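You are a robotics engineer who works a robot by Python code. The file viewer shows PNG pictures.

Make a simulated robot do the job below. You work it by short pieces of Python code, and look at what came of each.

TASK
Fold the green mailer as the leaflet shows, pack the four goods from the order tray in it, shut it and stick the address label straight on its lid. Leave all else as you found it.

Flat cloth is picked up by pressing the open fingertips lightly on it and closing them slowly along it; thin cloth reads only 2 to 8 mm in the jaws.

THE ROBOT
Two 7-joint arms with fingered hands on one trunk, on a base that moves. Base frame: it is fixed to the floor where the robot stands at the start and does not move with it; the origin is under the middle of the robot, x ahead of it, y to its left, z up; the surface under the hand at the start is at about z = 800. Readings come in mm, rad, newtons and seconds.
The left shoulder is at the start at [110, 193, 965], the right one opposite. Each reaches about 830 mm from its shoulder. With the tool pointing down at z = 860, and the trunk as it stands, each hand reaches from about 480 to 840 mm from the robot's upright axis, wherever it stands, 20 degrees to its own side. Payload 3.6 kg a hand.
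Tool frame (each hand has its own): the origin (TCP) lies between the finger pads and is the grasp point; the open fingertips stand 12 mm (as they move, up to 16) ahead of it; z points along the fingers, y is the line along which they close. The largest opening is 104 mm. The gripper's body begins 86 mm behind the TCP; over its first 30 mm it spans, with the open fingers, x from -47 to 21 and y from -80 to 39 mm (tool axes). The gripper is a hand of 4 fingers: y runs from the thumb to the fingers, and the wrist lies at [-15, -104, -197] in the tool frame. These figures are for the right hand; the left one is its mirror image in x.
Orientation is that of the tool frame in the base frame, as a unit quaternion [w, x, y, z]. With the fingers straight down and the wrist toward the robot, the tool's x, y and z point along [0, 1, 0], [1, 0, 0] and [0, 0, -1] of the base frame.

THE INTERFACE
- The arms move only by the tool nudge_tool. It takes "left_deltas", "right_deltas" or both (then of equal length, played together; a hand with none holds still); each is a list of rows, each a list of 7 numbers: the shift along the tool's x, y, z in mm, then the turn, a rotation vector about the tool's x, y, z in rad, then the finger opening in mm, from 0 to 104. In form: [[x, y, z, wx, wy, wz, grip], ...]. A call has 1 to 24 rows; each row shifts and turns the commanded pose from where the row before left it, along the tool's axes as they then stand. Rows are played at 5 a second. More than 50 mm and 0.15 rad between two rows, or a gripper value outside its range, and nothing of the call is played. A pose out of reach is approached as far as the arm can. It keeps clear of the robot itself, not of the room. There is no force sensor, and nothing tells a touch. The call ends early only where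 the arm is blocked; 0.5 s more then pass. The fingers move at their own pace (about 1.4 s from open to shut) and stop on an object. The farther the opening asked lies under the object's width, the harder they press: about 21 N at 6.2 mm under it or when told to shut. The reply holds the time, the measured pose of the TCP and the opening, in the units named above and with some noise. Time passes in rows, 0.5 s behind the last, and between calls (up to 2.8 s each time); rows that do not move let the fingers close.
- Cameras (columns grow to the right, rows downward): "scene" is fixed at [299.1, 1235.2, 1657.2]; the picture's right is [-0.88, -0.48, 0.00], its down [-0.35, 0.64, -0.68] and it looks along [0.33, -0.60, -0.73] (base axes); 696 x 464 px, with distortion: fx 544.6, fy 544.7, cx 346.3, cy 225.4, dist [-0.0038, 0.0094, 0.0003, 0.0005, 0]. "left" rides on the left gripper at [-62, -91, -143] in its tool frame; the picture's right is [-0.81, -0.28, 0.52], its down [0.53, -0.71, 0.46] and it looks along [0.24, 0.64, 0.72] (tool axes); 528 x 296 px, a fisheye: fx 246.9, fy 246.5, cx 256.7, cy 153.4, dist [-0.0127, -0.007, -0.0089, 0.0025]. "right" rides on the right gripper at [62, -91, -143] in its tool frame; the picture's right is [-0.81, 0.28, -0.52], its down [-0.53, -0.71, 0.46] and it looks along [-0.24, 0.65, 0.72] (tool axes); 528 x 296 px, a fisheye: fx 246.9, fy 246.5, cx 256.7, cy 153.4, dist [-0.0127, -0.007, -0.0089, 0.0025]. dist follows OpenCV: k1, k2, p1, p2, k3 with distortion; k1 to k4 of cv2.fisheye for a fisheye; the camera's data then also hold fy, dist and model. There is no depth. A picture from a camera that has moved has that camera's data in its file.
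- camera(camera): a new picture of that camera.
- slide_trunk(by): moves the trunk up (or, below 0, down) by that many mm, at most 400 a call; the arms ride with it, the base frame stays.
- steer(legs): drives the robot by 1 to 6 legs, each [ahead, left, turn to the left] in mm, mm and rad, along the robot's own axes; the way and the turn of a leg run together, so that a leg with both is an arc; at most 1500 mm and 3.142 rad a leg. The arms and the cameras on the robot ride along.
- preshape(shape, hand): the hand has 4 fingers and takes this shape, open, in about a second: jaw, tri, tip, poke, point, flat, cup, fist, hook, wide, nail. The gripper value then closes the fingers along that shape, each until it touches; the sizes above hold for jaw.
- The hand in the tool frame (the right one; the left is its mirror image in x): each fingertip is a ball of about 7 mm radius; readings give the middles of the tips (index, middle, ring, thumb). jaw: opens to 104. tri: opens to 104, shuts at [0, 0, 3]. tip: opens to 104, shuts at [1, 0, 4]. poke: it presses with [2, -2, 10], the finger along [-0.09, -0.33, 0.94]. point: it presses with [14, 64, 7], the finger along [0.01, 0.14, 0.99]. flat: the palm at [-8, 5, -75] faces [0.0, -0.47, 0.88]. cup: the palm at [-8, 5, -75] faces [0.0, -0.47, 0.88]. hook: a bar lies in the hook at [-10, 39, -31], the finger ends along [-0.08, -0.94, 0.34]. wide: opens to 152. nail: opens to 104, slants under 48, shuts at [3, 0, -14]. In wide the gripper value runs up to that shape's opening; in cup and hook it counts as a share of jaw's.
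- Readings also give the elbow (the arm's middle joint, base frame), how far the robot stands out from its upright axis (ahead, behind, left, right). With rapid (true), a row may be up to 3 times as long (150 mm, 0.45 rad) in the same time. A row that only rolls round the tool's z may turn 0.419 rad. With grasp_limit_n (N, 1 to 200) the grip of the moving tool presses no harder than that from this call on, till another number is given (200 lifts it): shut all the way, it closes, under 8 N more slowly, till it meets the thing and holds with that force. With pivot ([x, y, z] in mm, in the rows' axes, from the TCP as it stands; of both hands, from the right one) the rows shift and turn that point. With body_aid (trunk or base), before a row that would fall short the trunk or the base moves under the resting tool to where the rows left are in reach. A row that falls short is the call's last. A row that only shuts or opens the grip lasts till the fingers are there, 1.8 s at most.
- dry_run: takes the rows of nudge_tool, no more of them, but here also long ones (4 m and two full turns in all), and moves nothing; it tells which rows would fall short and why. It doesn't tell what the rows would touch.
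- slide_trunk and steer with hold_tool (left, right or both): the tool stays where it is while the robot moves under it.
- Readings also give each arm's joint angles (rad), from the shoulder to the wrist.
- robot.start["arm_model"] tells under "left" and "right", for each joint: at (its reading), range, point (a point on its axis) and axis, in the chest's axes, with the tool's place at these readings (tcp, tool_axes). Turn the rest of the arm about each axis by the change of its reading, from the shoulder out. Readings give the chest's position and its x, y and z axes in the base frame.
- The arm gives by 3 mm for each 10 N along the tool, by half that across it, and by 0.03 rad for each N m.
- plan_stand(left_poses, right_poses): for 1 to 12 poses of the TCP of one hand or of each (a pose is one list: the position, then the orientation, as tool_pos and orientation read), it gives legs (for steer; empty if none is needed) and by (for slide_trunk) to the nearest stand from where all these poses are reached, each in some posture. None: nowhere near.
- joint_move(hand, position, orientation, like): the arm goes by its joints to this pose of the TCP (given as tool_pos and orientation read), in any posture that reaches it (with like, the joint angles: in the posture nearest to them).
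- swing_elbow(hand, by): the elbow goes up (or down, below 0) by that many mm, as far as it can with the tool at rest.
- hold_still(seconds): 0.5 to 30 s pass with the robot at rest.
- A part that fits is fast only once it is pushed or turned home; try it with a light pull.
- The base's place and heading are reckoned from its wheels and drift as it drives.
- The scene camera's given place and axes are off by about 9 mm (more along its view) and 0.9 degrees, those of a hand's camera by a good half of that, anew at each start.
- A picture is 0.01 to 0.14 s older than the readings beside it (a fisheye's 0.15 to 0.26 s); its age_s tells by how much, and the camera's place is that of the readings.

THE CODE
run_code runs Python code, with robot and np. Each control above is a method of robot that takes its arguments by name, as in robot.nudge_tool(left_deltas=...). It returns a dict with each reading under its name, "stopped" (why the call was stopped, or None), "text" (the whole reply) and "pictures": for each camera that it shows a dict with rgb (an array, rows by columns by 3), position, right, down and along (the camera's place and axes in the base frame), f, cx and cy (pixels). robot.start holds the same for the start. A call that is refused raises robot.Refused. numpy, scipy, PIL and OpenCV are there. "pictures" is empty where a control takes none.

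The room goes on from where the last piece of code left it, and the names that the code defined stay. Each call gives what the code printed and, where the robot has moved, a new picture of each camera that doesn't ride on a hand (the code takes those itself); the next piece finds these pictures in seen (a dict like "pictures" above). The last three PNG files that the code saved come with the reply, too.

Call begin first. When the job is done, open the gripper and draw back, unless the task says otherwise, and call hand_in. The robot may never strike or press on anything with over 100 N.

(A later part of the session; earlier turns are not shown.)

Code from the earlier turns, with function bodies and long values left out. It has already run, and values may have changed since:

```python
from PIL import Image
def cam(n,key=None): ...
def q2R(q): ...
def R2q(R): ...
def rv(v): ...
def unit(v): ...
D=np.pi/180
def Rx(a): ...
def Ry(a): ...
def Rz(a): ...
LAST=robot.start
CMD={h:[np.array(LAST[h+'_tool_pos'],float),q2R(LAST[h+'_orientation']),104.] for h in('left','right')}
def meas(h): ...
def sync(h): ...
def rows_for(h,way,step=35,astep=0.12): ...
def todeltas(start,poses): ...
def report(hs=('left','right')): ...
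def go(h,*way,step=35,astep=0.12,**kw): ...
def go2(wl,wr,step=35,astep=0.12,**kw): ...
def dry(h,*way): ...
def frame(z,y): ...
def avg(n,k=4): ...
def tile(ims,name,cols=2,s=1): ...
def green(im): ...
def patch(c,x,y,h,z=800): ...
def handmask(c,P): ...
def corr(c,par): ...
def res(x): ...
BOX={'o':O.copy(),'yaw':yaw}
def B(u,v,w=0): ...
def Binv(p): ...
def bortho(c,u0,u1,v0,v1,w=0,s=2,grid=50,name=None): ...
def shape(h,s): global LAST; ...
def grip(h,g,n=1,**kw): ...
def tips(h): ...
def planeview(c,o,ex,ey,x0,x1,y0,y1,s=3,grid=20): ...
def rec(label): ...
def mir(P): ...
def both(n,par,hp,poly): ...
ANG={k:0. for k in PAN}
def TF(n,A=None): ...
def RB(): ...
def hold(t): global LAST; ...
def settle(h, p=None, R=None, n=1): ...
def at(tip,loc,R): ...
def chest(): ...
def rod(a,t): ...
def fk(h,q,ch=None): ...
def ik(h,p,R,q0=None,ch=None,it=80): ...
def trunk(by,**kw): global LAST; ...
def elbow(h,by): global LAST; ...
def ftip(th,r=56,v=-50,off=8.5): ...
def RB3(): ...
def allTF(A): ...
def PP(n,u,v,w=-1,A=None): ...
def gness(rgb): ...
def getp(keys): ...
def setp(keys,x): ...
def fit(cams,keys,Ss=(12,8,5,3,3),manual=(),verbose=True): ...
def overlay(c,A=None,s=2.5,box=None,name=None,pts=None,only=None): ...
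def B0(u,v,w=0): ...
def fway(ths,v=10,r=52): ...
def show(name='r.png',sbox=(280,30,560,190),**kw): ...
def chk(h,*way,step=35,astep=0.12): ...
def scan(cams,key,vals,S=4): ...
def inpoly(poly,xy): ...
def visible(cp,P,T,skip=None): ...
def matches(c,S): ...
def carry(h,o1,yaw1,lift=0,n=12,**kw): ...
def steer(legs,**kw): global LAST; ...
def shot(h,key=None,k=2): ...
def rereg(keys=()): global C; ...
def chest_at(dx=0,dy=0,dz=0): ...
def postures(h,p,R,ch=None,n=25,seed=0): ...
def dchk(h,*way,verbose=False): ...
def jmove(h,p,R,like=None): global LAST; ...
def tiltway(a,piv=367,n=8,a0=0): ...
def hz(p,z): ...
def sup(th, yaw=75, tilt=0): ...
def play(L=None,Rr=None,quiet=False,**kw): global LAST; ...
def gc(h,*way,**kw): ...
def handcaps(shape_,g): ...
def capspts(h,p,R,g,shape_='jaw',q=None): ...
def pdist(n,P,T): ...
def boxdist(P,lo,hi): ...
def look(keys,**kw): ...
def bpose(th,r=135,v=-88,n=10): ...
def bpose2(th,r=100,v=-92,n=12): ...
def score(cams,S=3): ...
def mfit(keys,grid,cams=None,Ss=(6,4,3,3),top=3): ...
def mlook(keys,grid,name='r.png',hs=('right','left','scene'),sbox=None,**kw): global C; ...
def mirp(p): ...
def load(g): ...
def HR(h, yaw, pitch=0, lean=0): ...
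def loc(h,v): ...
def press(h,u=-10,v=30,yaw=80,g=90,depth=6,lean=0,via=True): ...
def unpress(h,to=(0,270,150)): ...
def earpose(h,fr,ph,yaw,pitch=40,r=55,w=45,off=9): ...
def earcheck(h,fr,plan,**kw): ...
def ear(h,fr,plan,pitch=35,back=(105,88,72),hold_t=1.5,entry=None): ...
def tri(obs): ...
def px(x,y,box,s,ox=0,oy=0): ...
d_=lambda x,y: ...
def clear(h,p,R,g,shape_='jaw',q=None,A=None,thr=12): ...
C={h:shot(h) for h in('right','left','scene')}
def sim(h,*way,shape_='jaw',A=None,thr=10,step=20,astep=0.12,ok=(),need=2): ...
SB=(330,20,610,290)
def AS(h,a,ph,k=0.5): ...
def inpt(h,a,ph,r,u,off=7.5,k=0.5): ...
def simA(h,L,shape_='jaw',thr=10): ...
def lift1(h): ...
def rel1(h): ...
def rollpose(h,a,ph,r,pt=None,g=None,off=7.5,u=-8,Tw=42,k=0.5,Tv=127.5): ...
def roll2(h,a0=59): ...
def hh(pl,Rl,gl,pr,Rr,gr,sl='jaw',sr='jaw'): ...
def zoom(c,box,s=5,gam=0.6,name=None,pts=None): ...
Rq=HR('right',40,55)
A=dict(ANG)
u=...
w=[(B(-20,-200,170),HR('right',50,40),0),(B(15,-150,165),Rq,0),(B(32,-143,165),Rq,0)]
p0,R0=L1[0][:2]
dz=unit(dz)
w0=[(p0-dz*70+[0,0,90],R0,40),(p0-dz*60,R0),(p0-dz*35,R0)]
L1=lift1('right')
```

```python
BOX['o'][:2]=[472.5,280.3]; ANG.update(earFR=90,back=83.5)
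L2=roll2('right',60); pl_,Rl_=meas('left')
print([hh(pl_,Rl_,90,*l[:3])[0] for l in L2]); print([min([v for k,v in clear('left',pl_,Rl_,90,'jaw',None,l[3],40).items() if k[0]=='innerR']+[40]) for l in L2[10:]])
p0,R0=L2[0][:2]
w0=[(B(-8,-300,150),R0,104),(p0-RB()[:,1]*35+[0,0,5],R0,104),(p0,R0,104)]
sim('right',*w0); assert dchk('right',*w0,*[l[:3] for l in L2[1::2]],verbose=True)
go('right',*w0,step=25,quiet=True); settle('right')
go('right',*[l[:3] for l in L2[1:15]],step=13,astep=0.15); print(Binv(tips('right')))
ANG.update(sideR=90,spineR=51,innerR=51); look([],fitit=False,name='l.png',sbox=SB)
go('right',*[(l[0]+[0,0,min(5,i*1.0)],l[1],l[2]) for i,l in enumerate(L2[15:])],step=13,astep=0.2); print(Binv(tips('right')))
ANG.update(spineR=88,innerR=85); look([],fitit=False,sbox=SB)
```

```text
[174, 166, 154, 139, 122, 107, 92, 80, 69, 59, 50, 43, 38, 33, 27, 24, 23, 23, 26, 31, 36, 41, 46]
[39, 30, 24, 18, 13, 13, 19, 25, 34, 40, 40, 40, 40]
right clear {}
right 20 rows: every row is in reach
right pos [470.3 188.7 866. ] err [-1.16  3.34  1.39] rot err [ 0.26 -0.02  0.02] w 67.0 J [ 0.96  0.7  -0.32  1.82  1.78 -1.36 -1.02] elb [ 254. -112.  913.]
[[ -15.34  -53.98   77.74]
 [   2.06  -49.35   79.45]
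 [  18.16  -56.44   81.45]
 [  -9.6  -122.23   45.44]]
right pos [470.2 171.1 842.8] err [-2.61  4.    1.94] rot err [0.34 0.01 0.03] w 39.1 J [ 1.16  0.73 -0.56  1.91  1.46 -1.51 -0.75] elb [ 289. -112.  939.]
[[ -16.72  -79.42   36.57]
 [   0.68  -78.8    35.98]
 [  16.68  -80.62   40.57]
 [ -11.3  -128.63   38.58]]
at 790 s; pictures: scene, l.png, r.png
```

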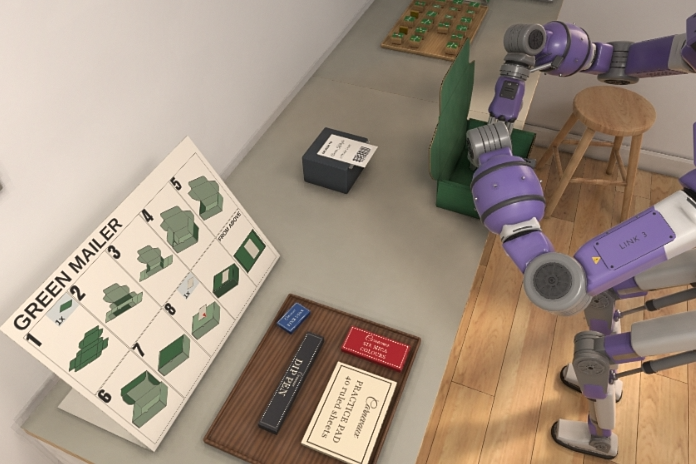

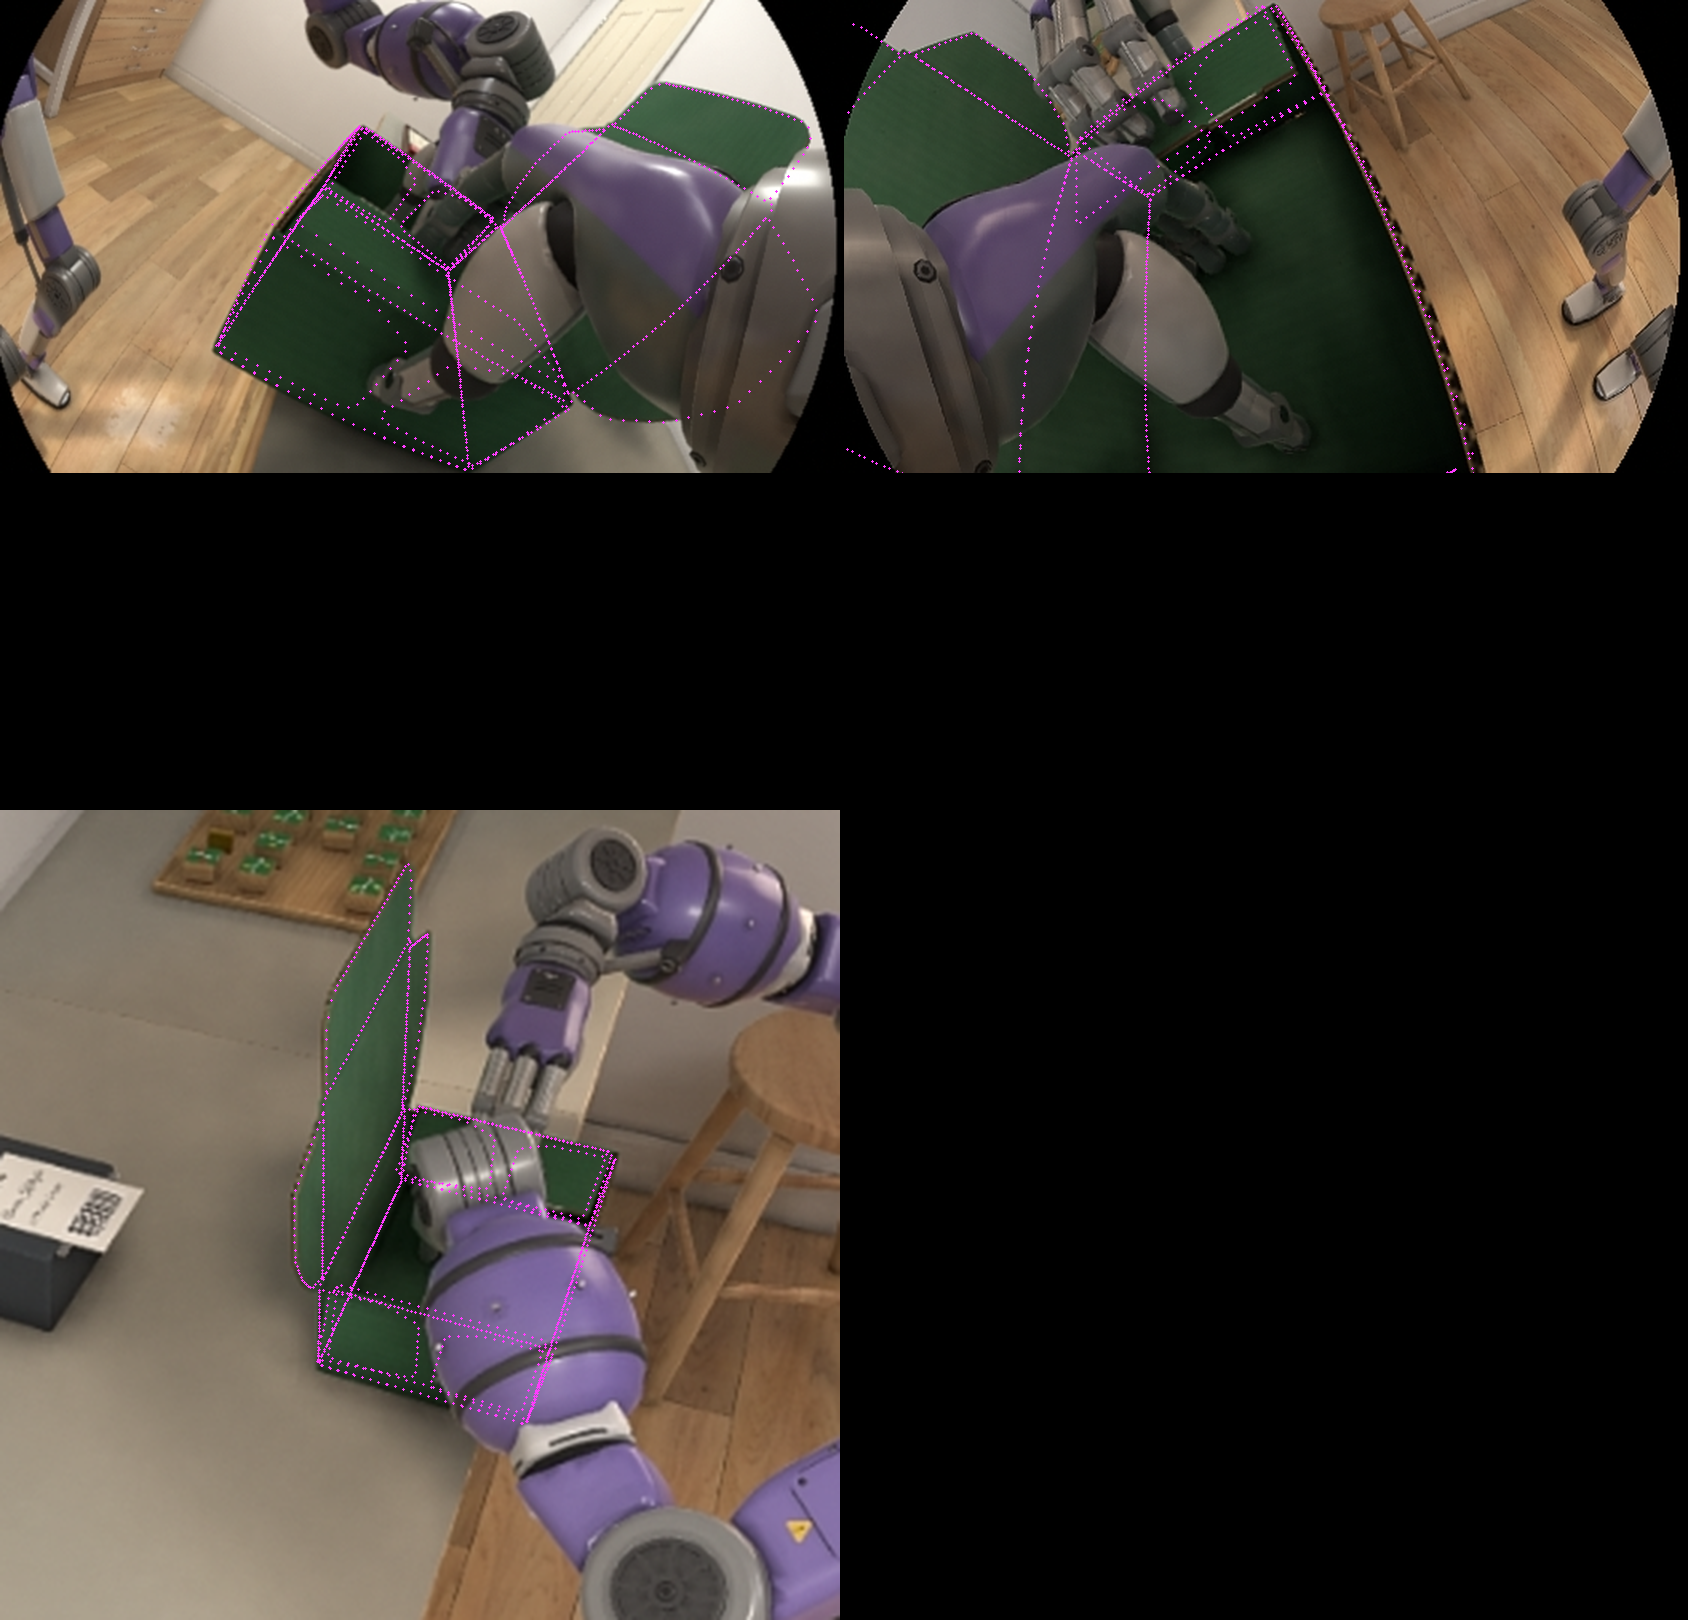

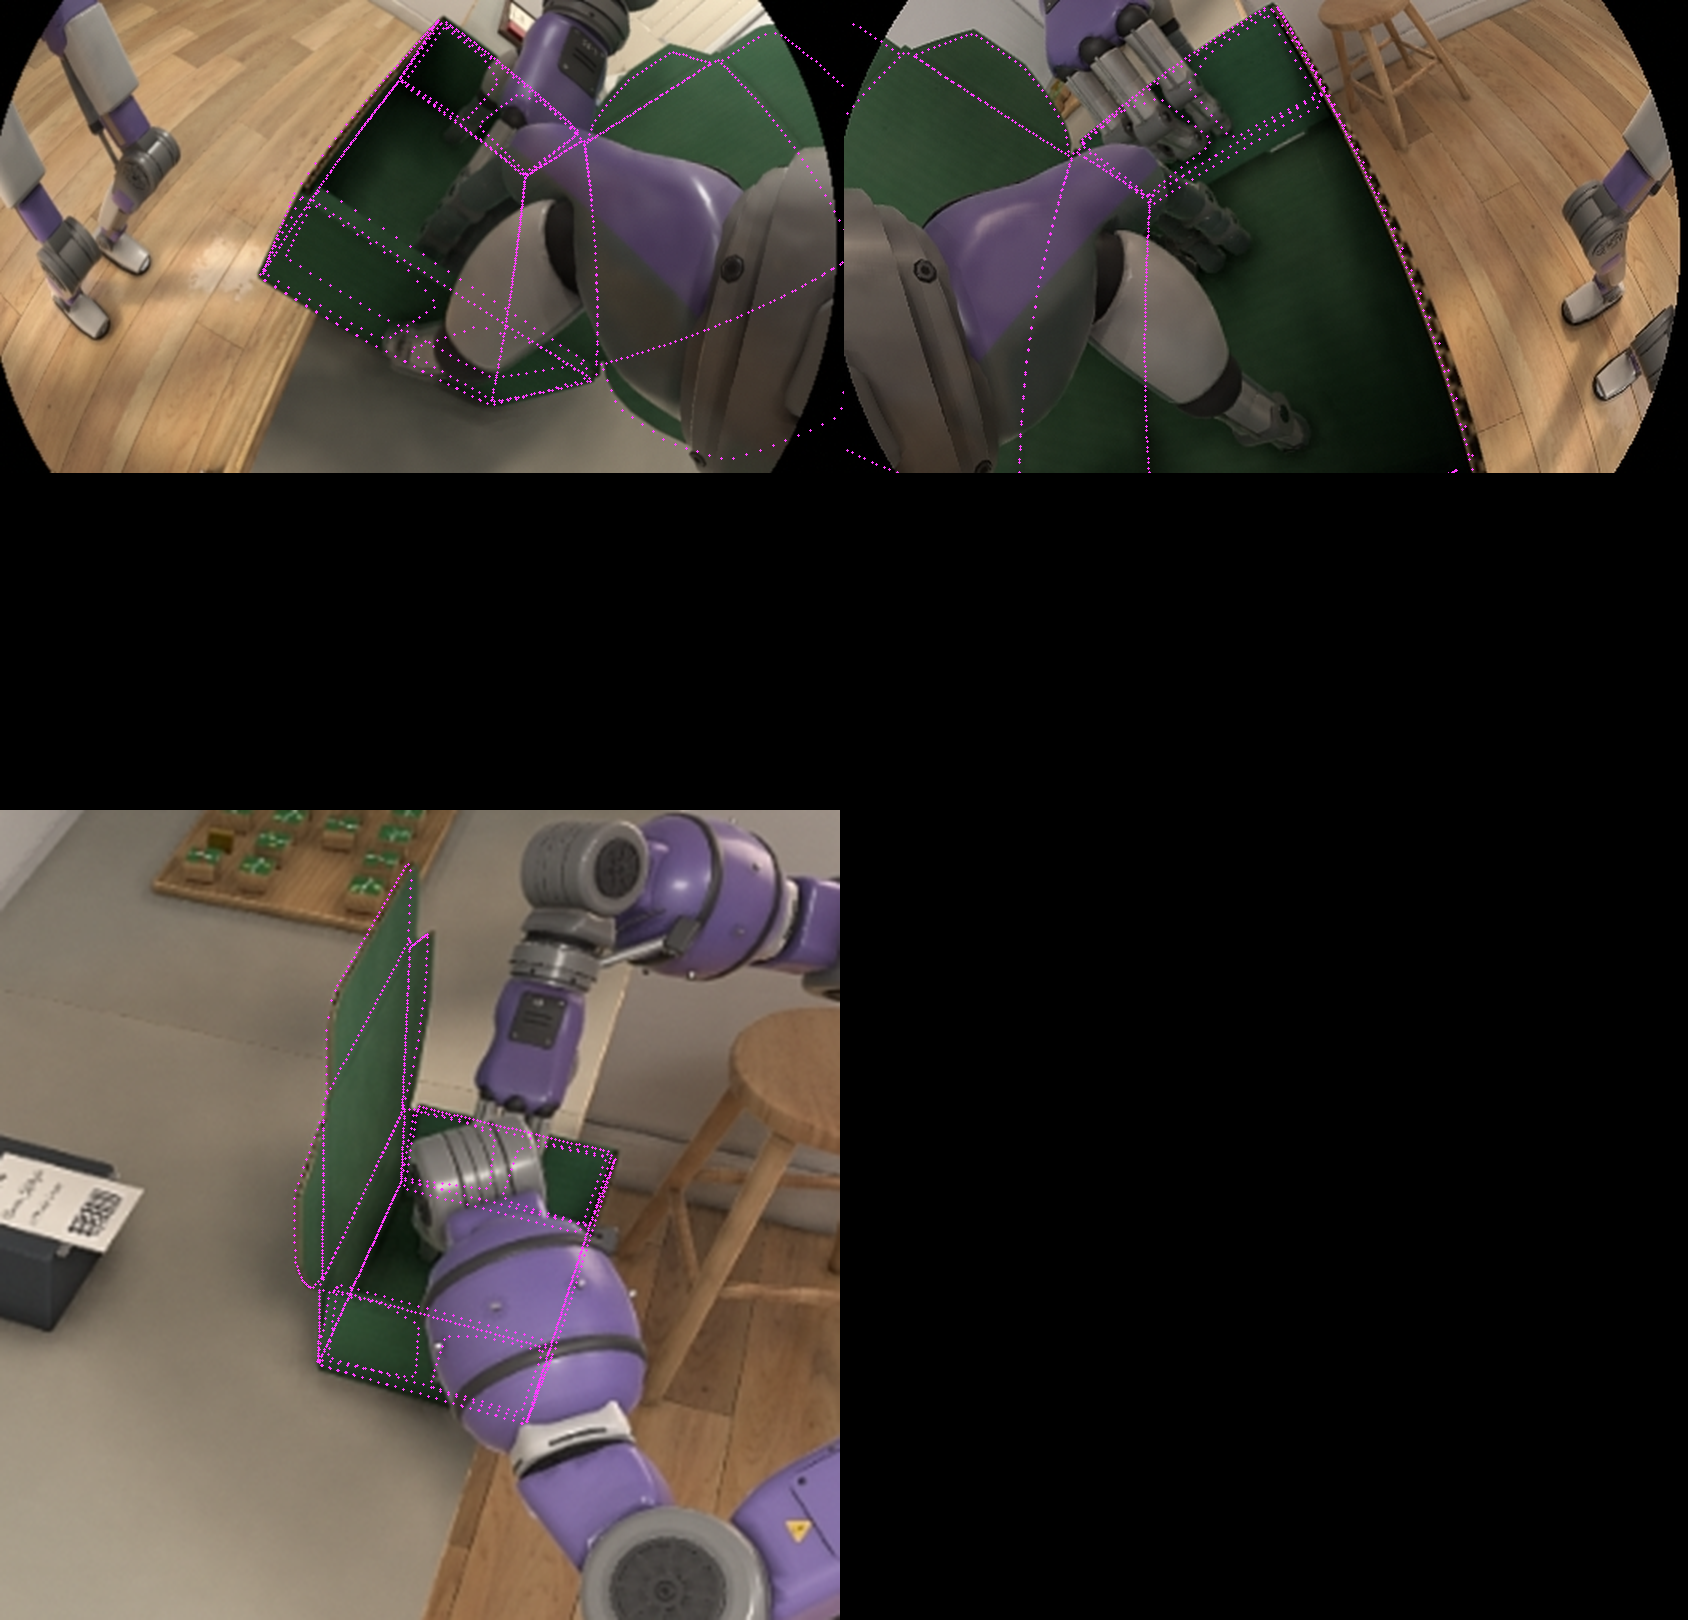

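```python
c=shot('left',k=5); pts=[B(u,-v,0) for u in(-70,-60) for v in(70,80,90,100,110,118)]
z1=zoom(c,(130,0,330,130),6,0.5,None,pts)
c2=shot('right',k=5); z2=zoom(c2,(140,90,400,270),4.5,0.5)
c3=shot('scene',k=5); z3=zoom(c3,(450,100,550,180),9,0.6)
tile([z1,z2,z3],'z.png',2); report(); print(LAST['right_fingertips'])
```

```text
left pos [467.6 306.6 813.1] err [ 2.59 -2.04  6.  ] rot err [-0.51 -0.53 -0.01] w 89.9 J [ 1.3   0.54 -0.89  1.87  1.22 -1.3  -0.44] elb [262. 613. 935.]
right pos [470.2 171.1 842.8] err [-2.61  4.    1.94] rot err [0.34 0.01 0.03] w 39.1 J [ 1.16  0.73 -0.56  1.91  1.46 -1.51 -0.75] elb [ 289. -112.  939.]
[[6.4, 29.3, 4.1], [-11.0, 29.9, 4.7], [-27.0, 28.1, 0.1], [1.0, -19.9, 1.8]]
at 790 s; pictures: none, as the robot has not moved
```

View z.png

```text
The path z.png is not an absolute path, it should start with `/`. Maybe you meant /z.png?
```

```python
import os; print(os.getcwd(), os.path.getsize('z.png'))
Image.fromarray(z1).save('z1.png'); Image.fromarray(z2).save('z2.png'); Image.fromarray(z3).save('z3.png')
```

```text
/workdir/runs/start0 1188173
at 790 s; pictures: z1.png, z2.png, z3.png
```

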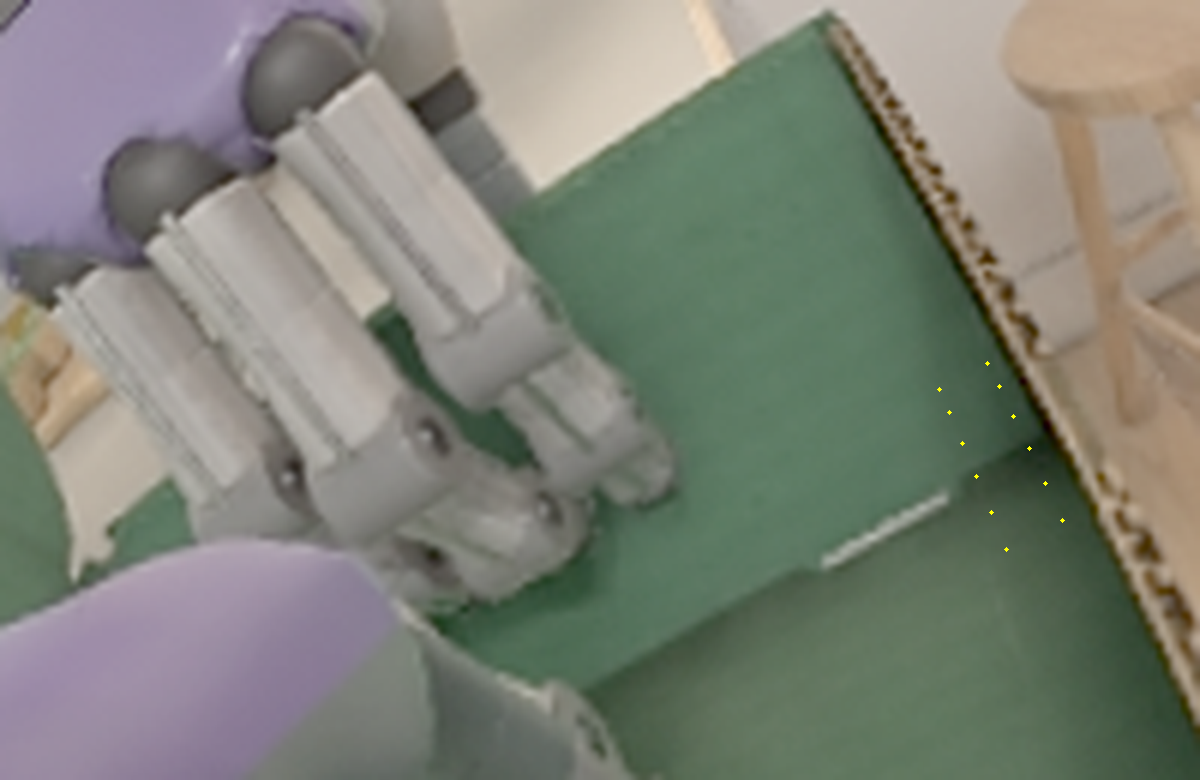

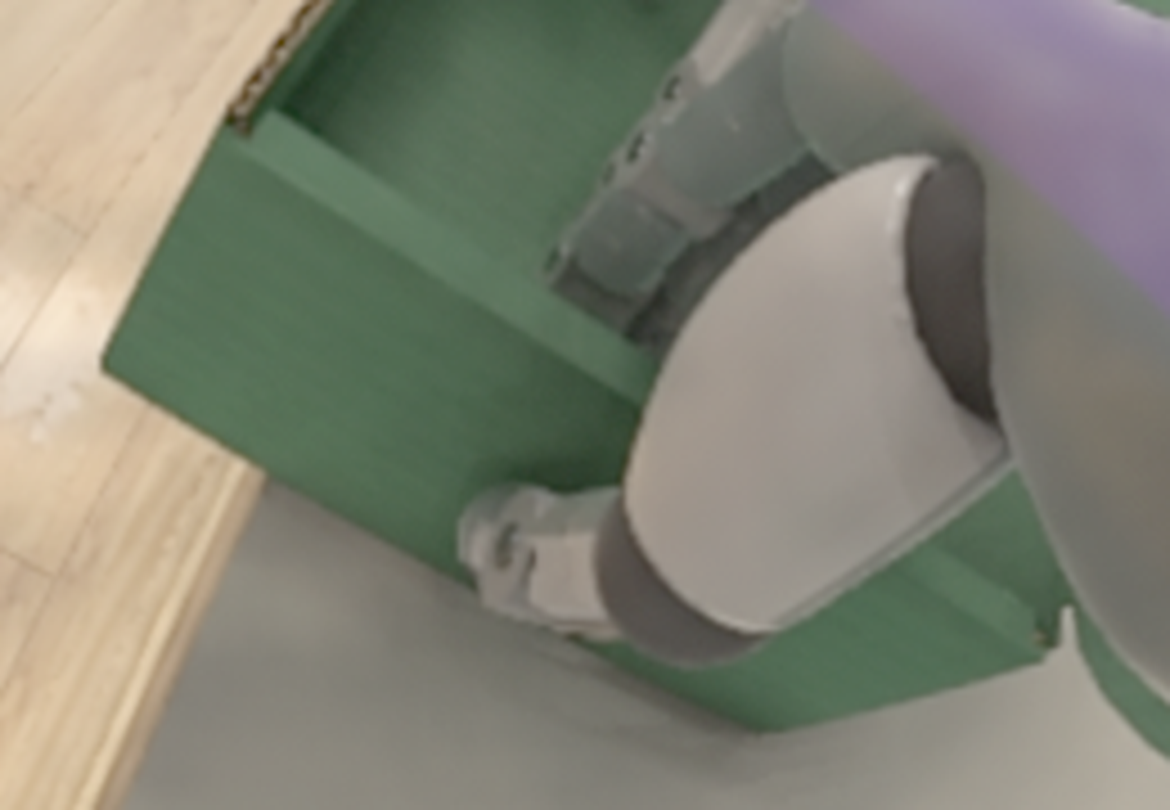

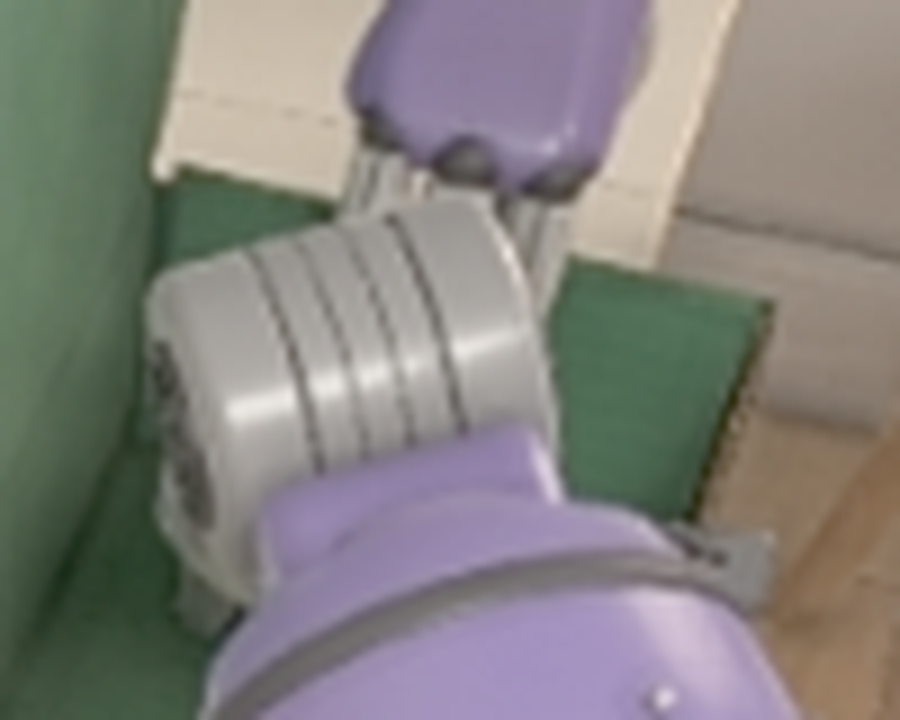

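```python
grip('right',0); print(LAST['right_width'],Binv(tips('right'))[[1,3]])
Tt=tips('right')[3].copy(); p,R=CMD['right'][:2]; ax=RB()[:,0]
for a,dz in ((4,2),(8,3),(12,3)):
    Rr=rv(ax*a*D); go('right',(Tt+Rr@(p-Tt)+[0,0,dz],Rr@R,0)); print(Binv(tips('right'))[[1,3]])
    if LAST['right_width']<20: break
c=shot('left',k=5); zoom(c,(130,0,330,130),6,0.5,'z1.png',pts); print()
```

```text
20.2 [[   1.85  -92.91   36.45]
 [ -10.76 -123.57   36.4 ]]
right pos [474.2 167.4 844. ] err [1.38 0.48 0.4 ] rot err [ 0.13 -0.14 -0.09] w 15.9 J [ 1.12  0.75 -0.52  1.9   1.51 -1.47 -0.81] elb [ 284. -119.  939.]
[[   5.04  -95.29   38.88]
 [  -6.6  -123.15   38.94]]
at 794 s; pictures: scene, z1.png
```

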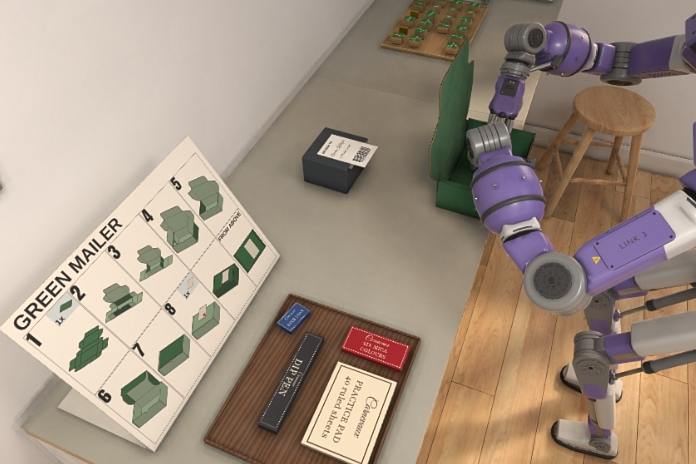

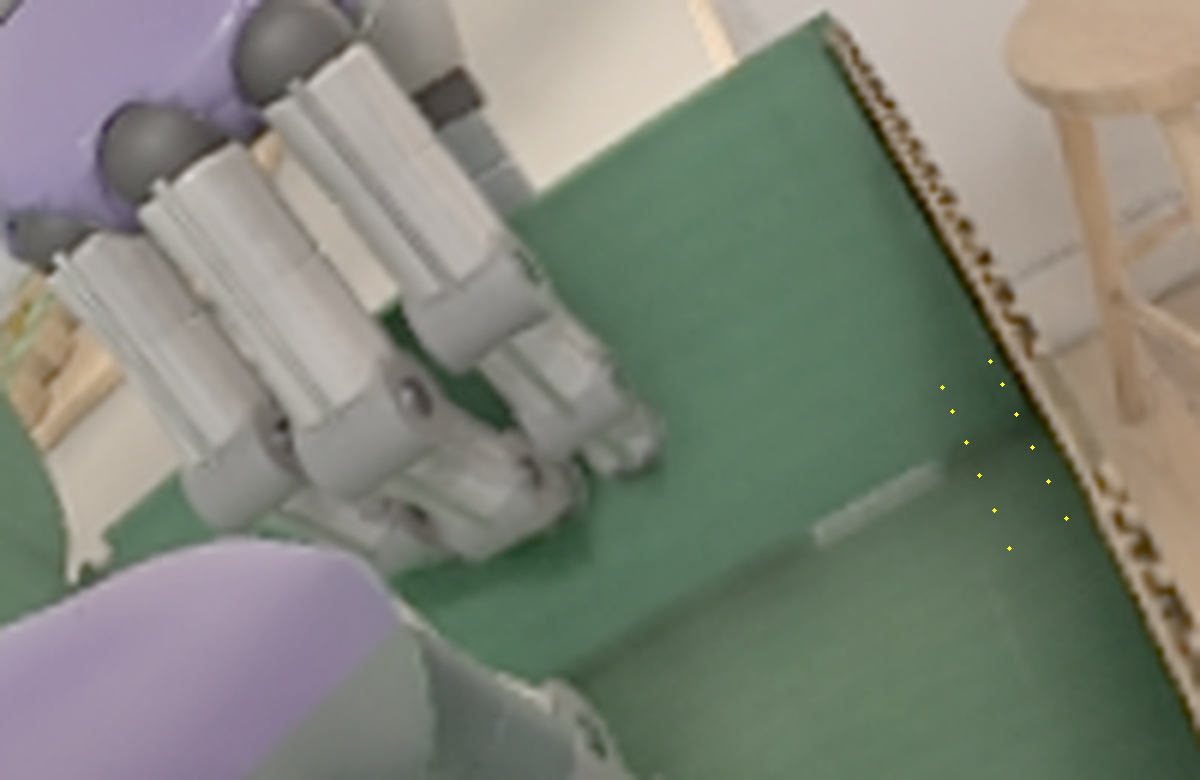

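```python
for a,dz in ((8,3),(12,3)):
    Rr=rv(ax*a*D); go('right',(Tt+Rr@(p-Tt)+[0,0,dz],Rr@R,0)); print(Binv(tips('right'))[[1,3]])
grip('right',32); sync('right')
Rq=HR('right',90,0)
go('right',(B(-8,-111,30),Rq,32),(B(-8,-111,17),Rq,32),step=8,astep=0.1); print(Binv(tips('right'))[[1,3]])
grip('right',0); hold(0.5); report(['right']); print(Binv(tips('right'))[[1,3]])
c=shot('left',k=5); z1=zoom(c,(130,0,330,130),4.5,0.5,None,pts)
Tt=tips('right')[3].copy(); p,R=CMD['right'][:2]
for a,dz in ((4,2),(8,4)):
    if LAST['right_width']<9.5: break
    Rr=rv(ax*a*D); go('right',(Tt+Rr@(p-Tt)+[0,0,dz],Rr@R,0)); print(Binv(tips('right'))[[1,3]])
c=shot('left',k=5); tile([z1,zoom(c,(130,0,330,130),4.5,0.5,None,pts)],'z2.png',2)
```

```text
right pos [473.5 166.7 844. ] err [ 0.66  0.01 -1.32] rot err [-0.08 -0.08  0.15] w 13.8 J [ 1.09  0.75 -0.48  1.88  1.57 -1.45 -0.86] elb [ 274. -119.  934.]
[[   4.12  -97.27   41.63]
 [  -7.71 -121.9    39.91]]
right pos [473.  166.2 844. ] err [ 0.14 -0.22 -2.03] rot err [-0.29  0.13 -0.04] w 14.0 J [ 1.04  0.76 -0.44  1.86  1.62 -1.42 -0.91] elb [ 266. -122.  932.]
[[   2.84  -97.48   42.1 ]
 [  -8.89 -120.96   38.18]]
right pos [470.4 169.  819.9] err [-2.27 -0.01  0.6 ] rot err [0.46 0.02 0.03] w 32.0 J [ 1.12  0.73 -0.57  1.89  1.44 -1.47 -0.8 ] elb [ 282. -114.  933.]
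[[   0.53  -88.91   14.08]
 [  -9.95 -134.32   14.21]]
right pos [471.  168.1 818.9] err [-1.67 -0.91 -0.4 ] rot err [0.22 0.24 0.15] w 8.4 J [ 1.12  0.73 -0.57  1.89  1.44 -1.48 -0.8 ] elb [ 282. -113.  934.]
[[   1.73 -101.75   13.8 ]
 [ -10.02 -120.68   14.26]]
at 800 s; pictures: scene, z2.png
```

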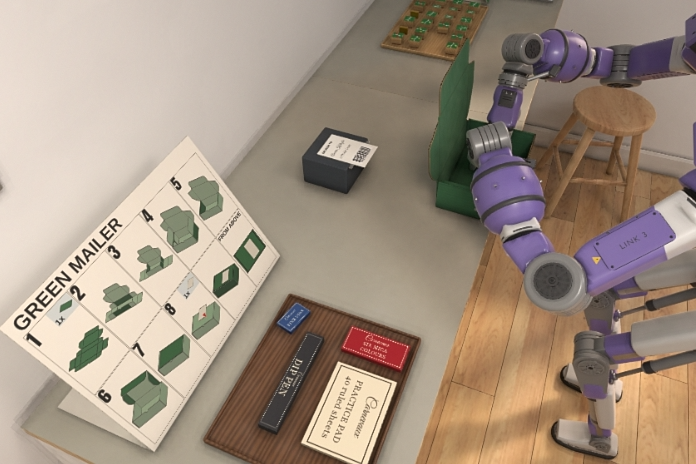

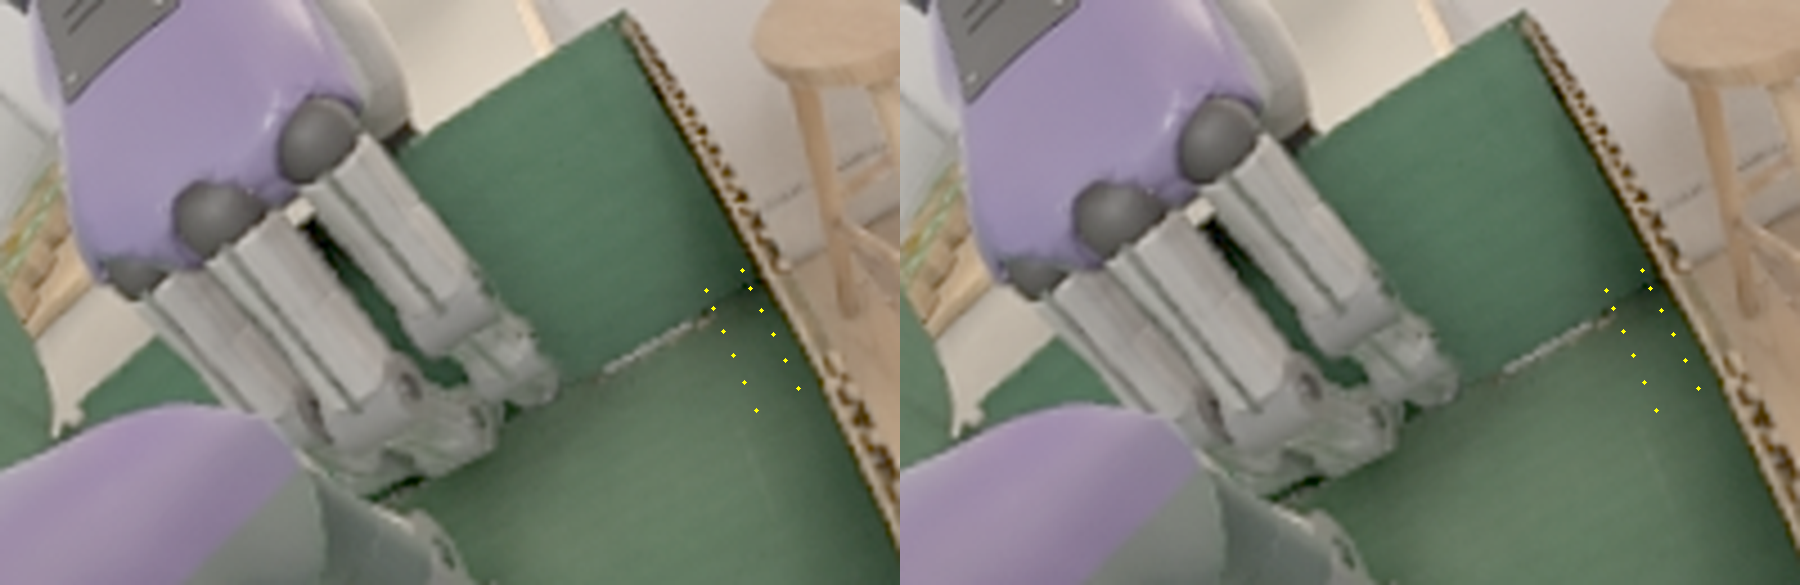

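```python
Rr=rv(ax*-6*D); go('right',(Tt+Rr@(p-Tt)+[0,0,-2],Rr@R,0),step=3,astep=0.05); print(Binv(tips('right'))[[1,3]])
grip('right',45); hold(0.5)
c=shot('left',k=5); zoom(c,(130,0,330,130),5,0.5,'z1.png',pts)
sync('right'); gc('right',(B(-8,-112,110),HR('right',90,0),45),(B(-30,-190,170),HR('right',65,10),90),step=20,quiet=True)
ANG.update(sideR=90,spineR=90,innerR=90,earFR=90,earBR=90)
unpress('left',to=(-30,190,170))
mlook(['x','y','yaw','front','back','sideL','sideR'],{'back':[83,85,87,89]},sbox=SB)
tile([zoom(C['right'],(100,20,300,140),4.5,0.5),zoom(C['left'],(220,20,420,140),4.5,0.5)],'z2.png')
```

```text
right pos [471.1 168.4 818.5] err [-1.55 -0.84  2.23] rot err [ 0.73 -0.1  -0.07] w 8.8 J [ 1.18  0.71 -0.63  1.9   1.36 -1.53 -0.73] elb [ 294. -106.  935.]
[[   1.31 -101.61   13.61]
 [  -9.92 -120.57   14.73]]
{'x': 473.9, 'y': 283.2, 'yaw': 4.7, 'front': 86.8, 'back': 84.8, 'sideL': 91.4, 'sideR': 88.7} med 0.6 inl 722 {'base': 155, 'front': 180, 'back': 23, 'lid': 14, 'tuck': 130, 'earFL': 21, 'earFR': 20, 'earBL': 23, 'earBR': 12, 'dustL': 66, 'sideL': 113, 'sideR': 104, 'spineL': 25, 'dustR': 57, 'spineR': 50}
at 809 s; pictures: scene, z1.png, r.png, z2.png
```

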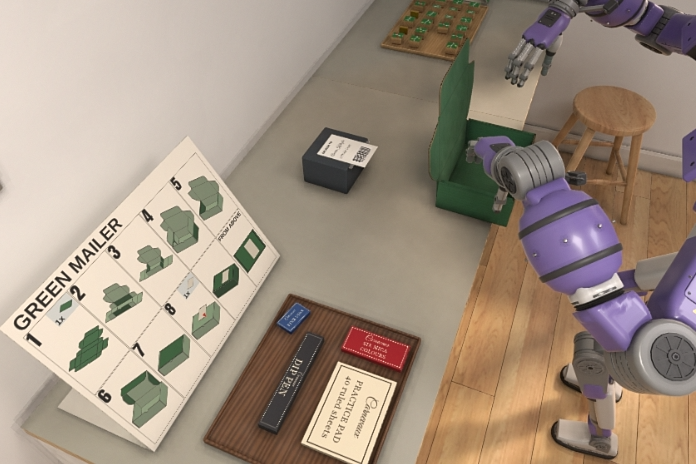

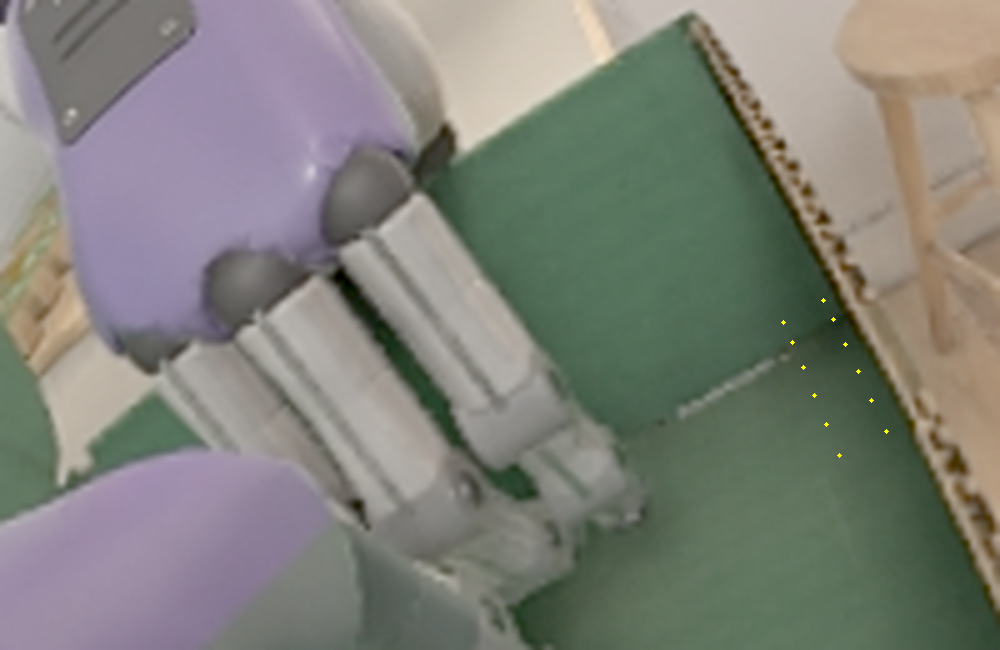

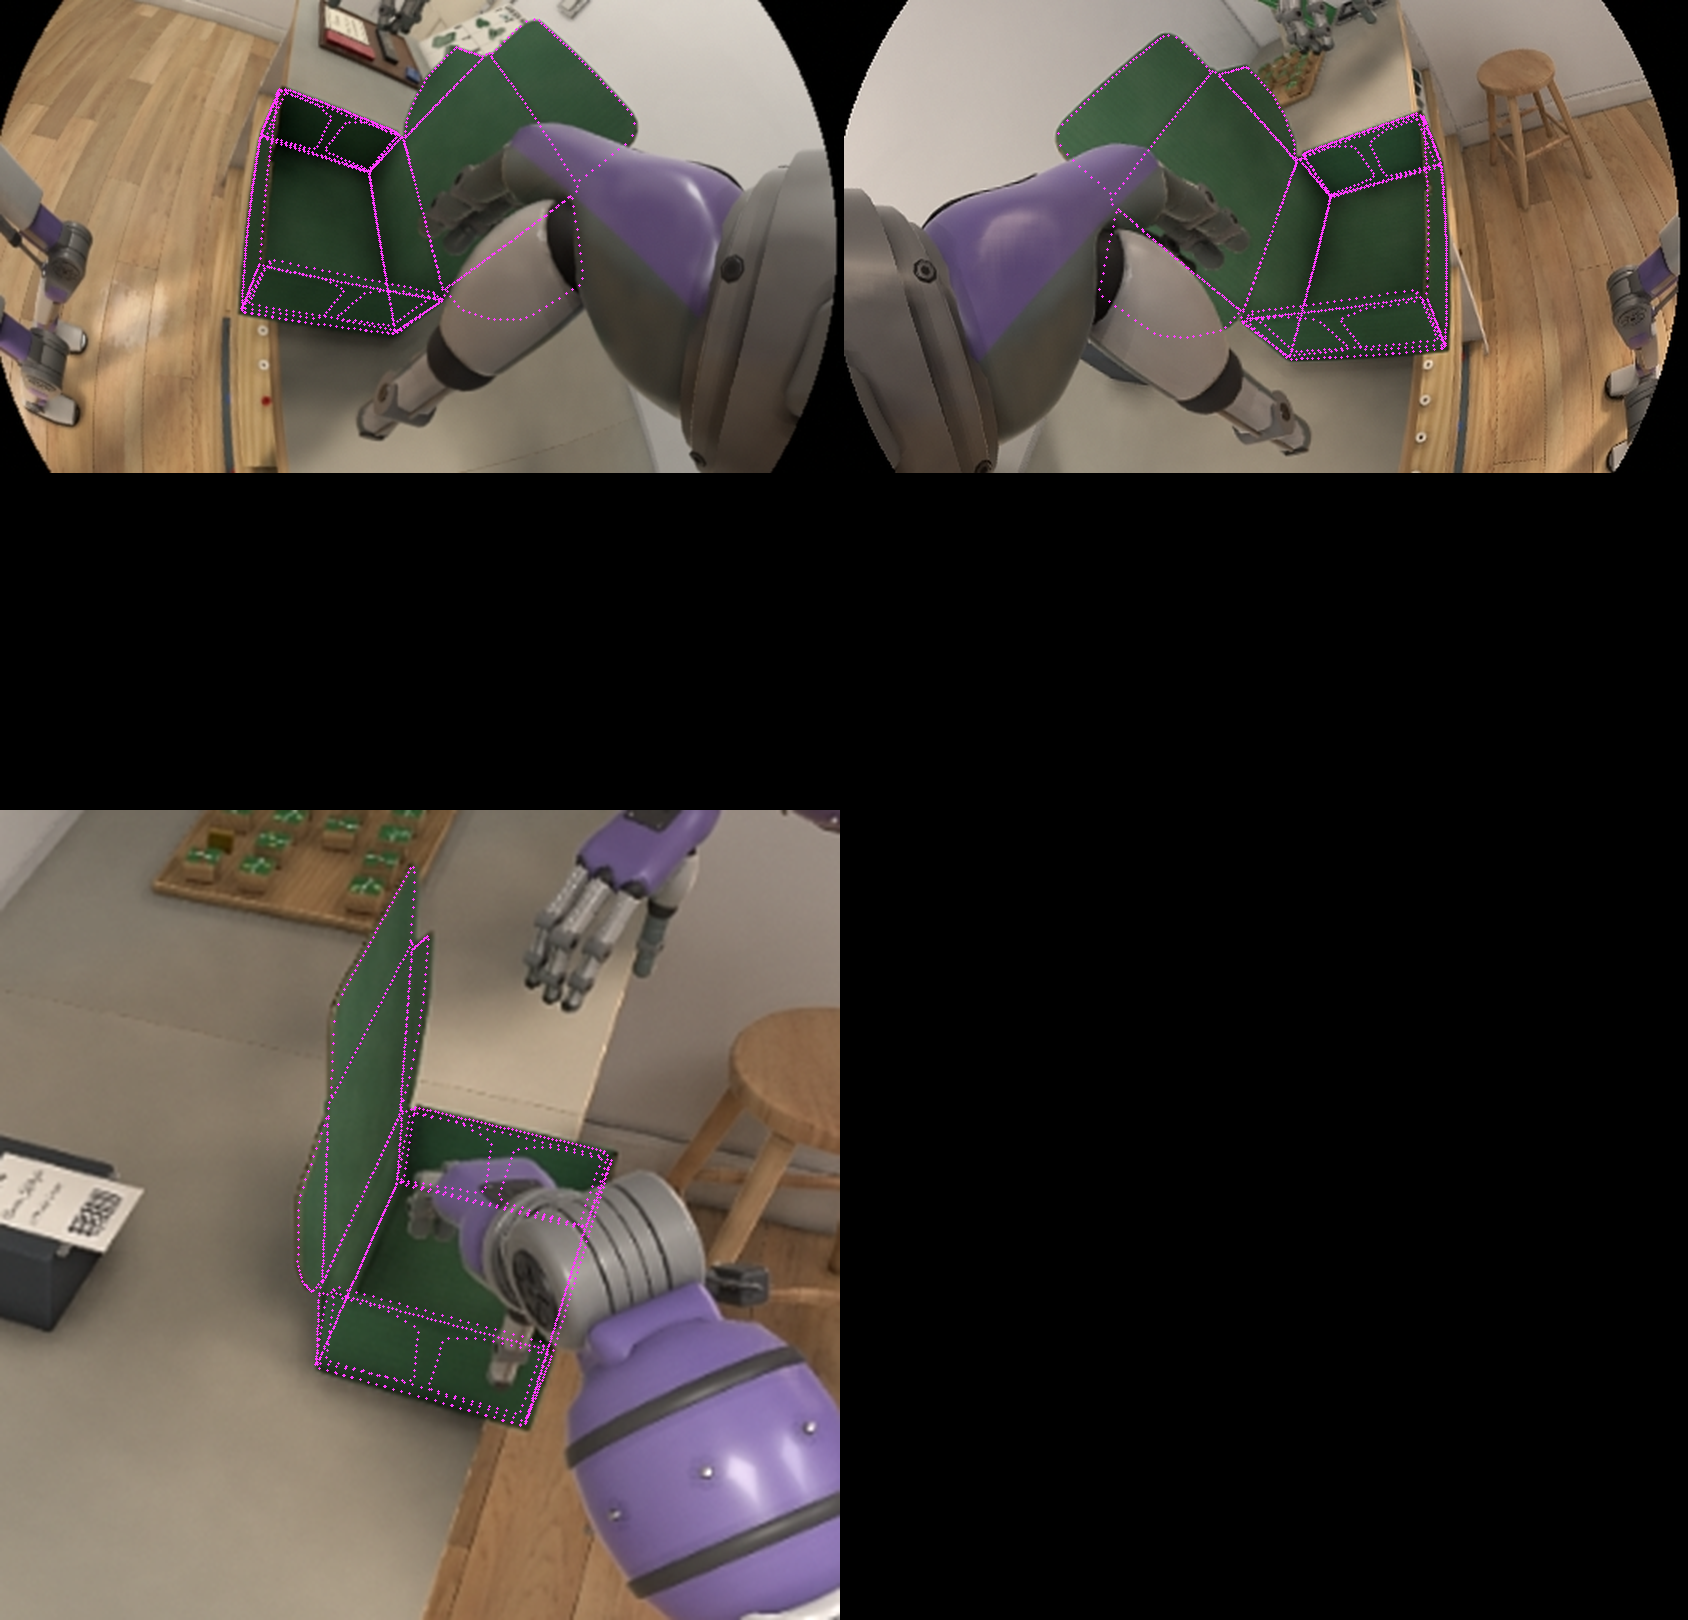

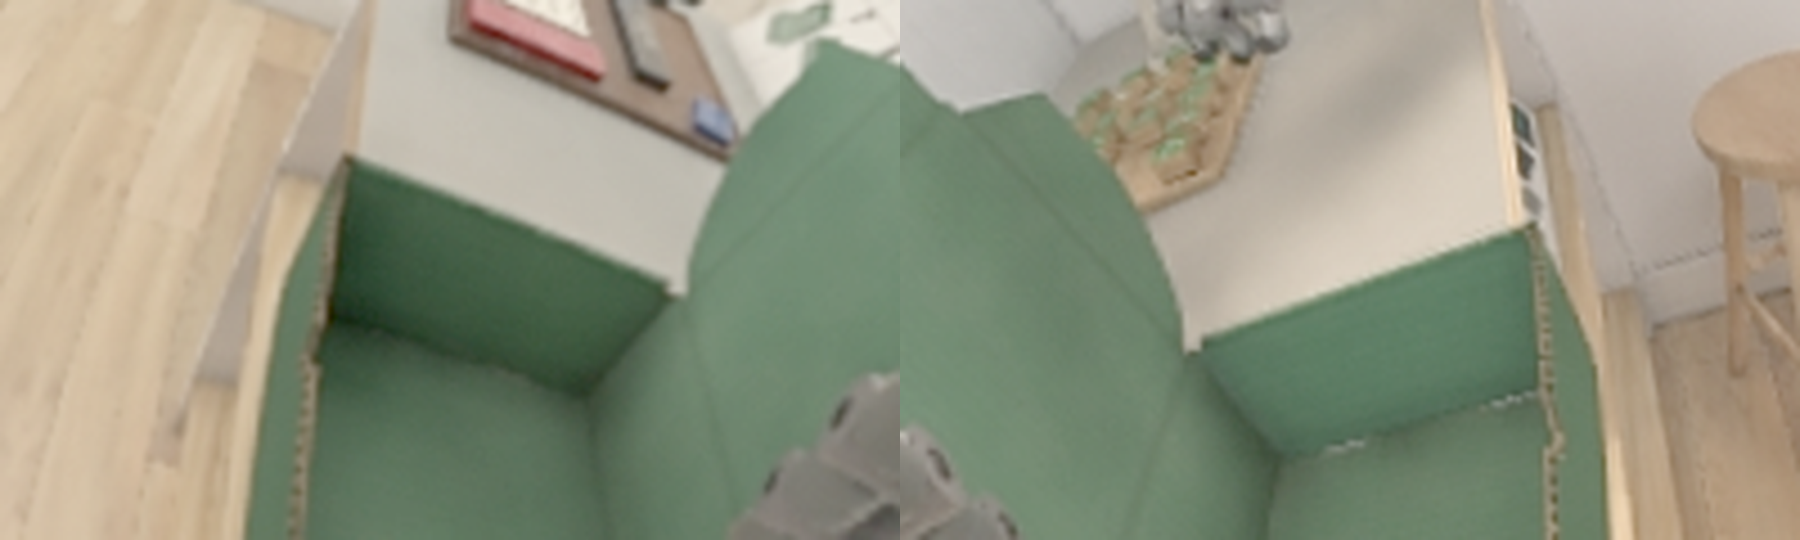

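```python
wl=[(B(-15,120,150),HR('left',80,5),60),(B(-15,40,120),HR('left',85,5),60),(B(-15,30,50),HR('left',85,5),60)]
sim('left',*wl); gc('left',*wl,quiet=True)
c=shot('left',k=5); z1=zoom(c,(170,0,370,150),4.5,0.5)
Rq=HR('right',90,0)
w=[(B(-5,-130,125),Rq,0),(B(-5,-117,100),Rq,0)]; sim('right',*w); gc('right',*w,quiet=True); hold(0.6); settle('right'); print(Binv(tips('right')))
for w_ in (90,86,83,80):
    go('right',(B(-5,-117,w_),Rq)); print(Binv(tips('right'))[:,2])
c=shot('left',k=5); z2=zoom(c,(170,0,370,150),4.5,0.5)
go('right',(B(-5,-117,110),Rq),step=10,quiet=True)
c=shot('left',k=5); tile([z1,z2,zoom(c,(170,0,370,150),4.5,0.5)],'z1.png')
```

```text
left clear {}
right clear {}
[[  -9.78 -116.13   95.3 ]
 [   7.32 -117.59   94.97]
 [  24.32 -116.14   96.72]
 [  -4.06 -124.     96.93]]
right pos [481.5 163.  891.2] err [ 3.01 -3.17 -1.1 ] rot err [-0.35  0.1   0.13] w 0.0 J [ 1.3   0.74 -0.56  1.9   1.55 -1.59 -0.7 ] elb [ 312. -114.  966.]
[84.99 86.07 86.92 87.61]
right pos [481.6 163.7 890.5] err [ 3.11 -2.47  2.2 ] rot err [-0.35  0.1   0.13] w 0.0 J [ 1.29  0.74 -0.56  1.9   1.54 -1.59 -0.7 ] elb [ 311. -112.  966.]
[84.29 85.37 86.22 86.91]
right pos [481.2 163.  887.9] err [ 2.71 -3.17  2.6 ] rot err [-0.23  0.11  0.13] w 0.0 J [ 1.29  0.74 -0.56  1.9   1.54 -1.59 -0.71] elb [ 310. -115.  966.]
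[81.7  82.77 83.63 84.31]
right pos [481.2 163.4 887.6] err [ 2.71 -2.77  5.3 ] rot err [ 0.11  0.12 -0.1 ] w 0.0 J [ 1.29  0.74 -0.56  1.9   1.54 -1.58 -0.71] elb [ 312. -114.  964.]
[80.51 82.48 83.35 83.99]
at 819 s; pictures: scene, z1.png
```

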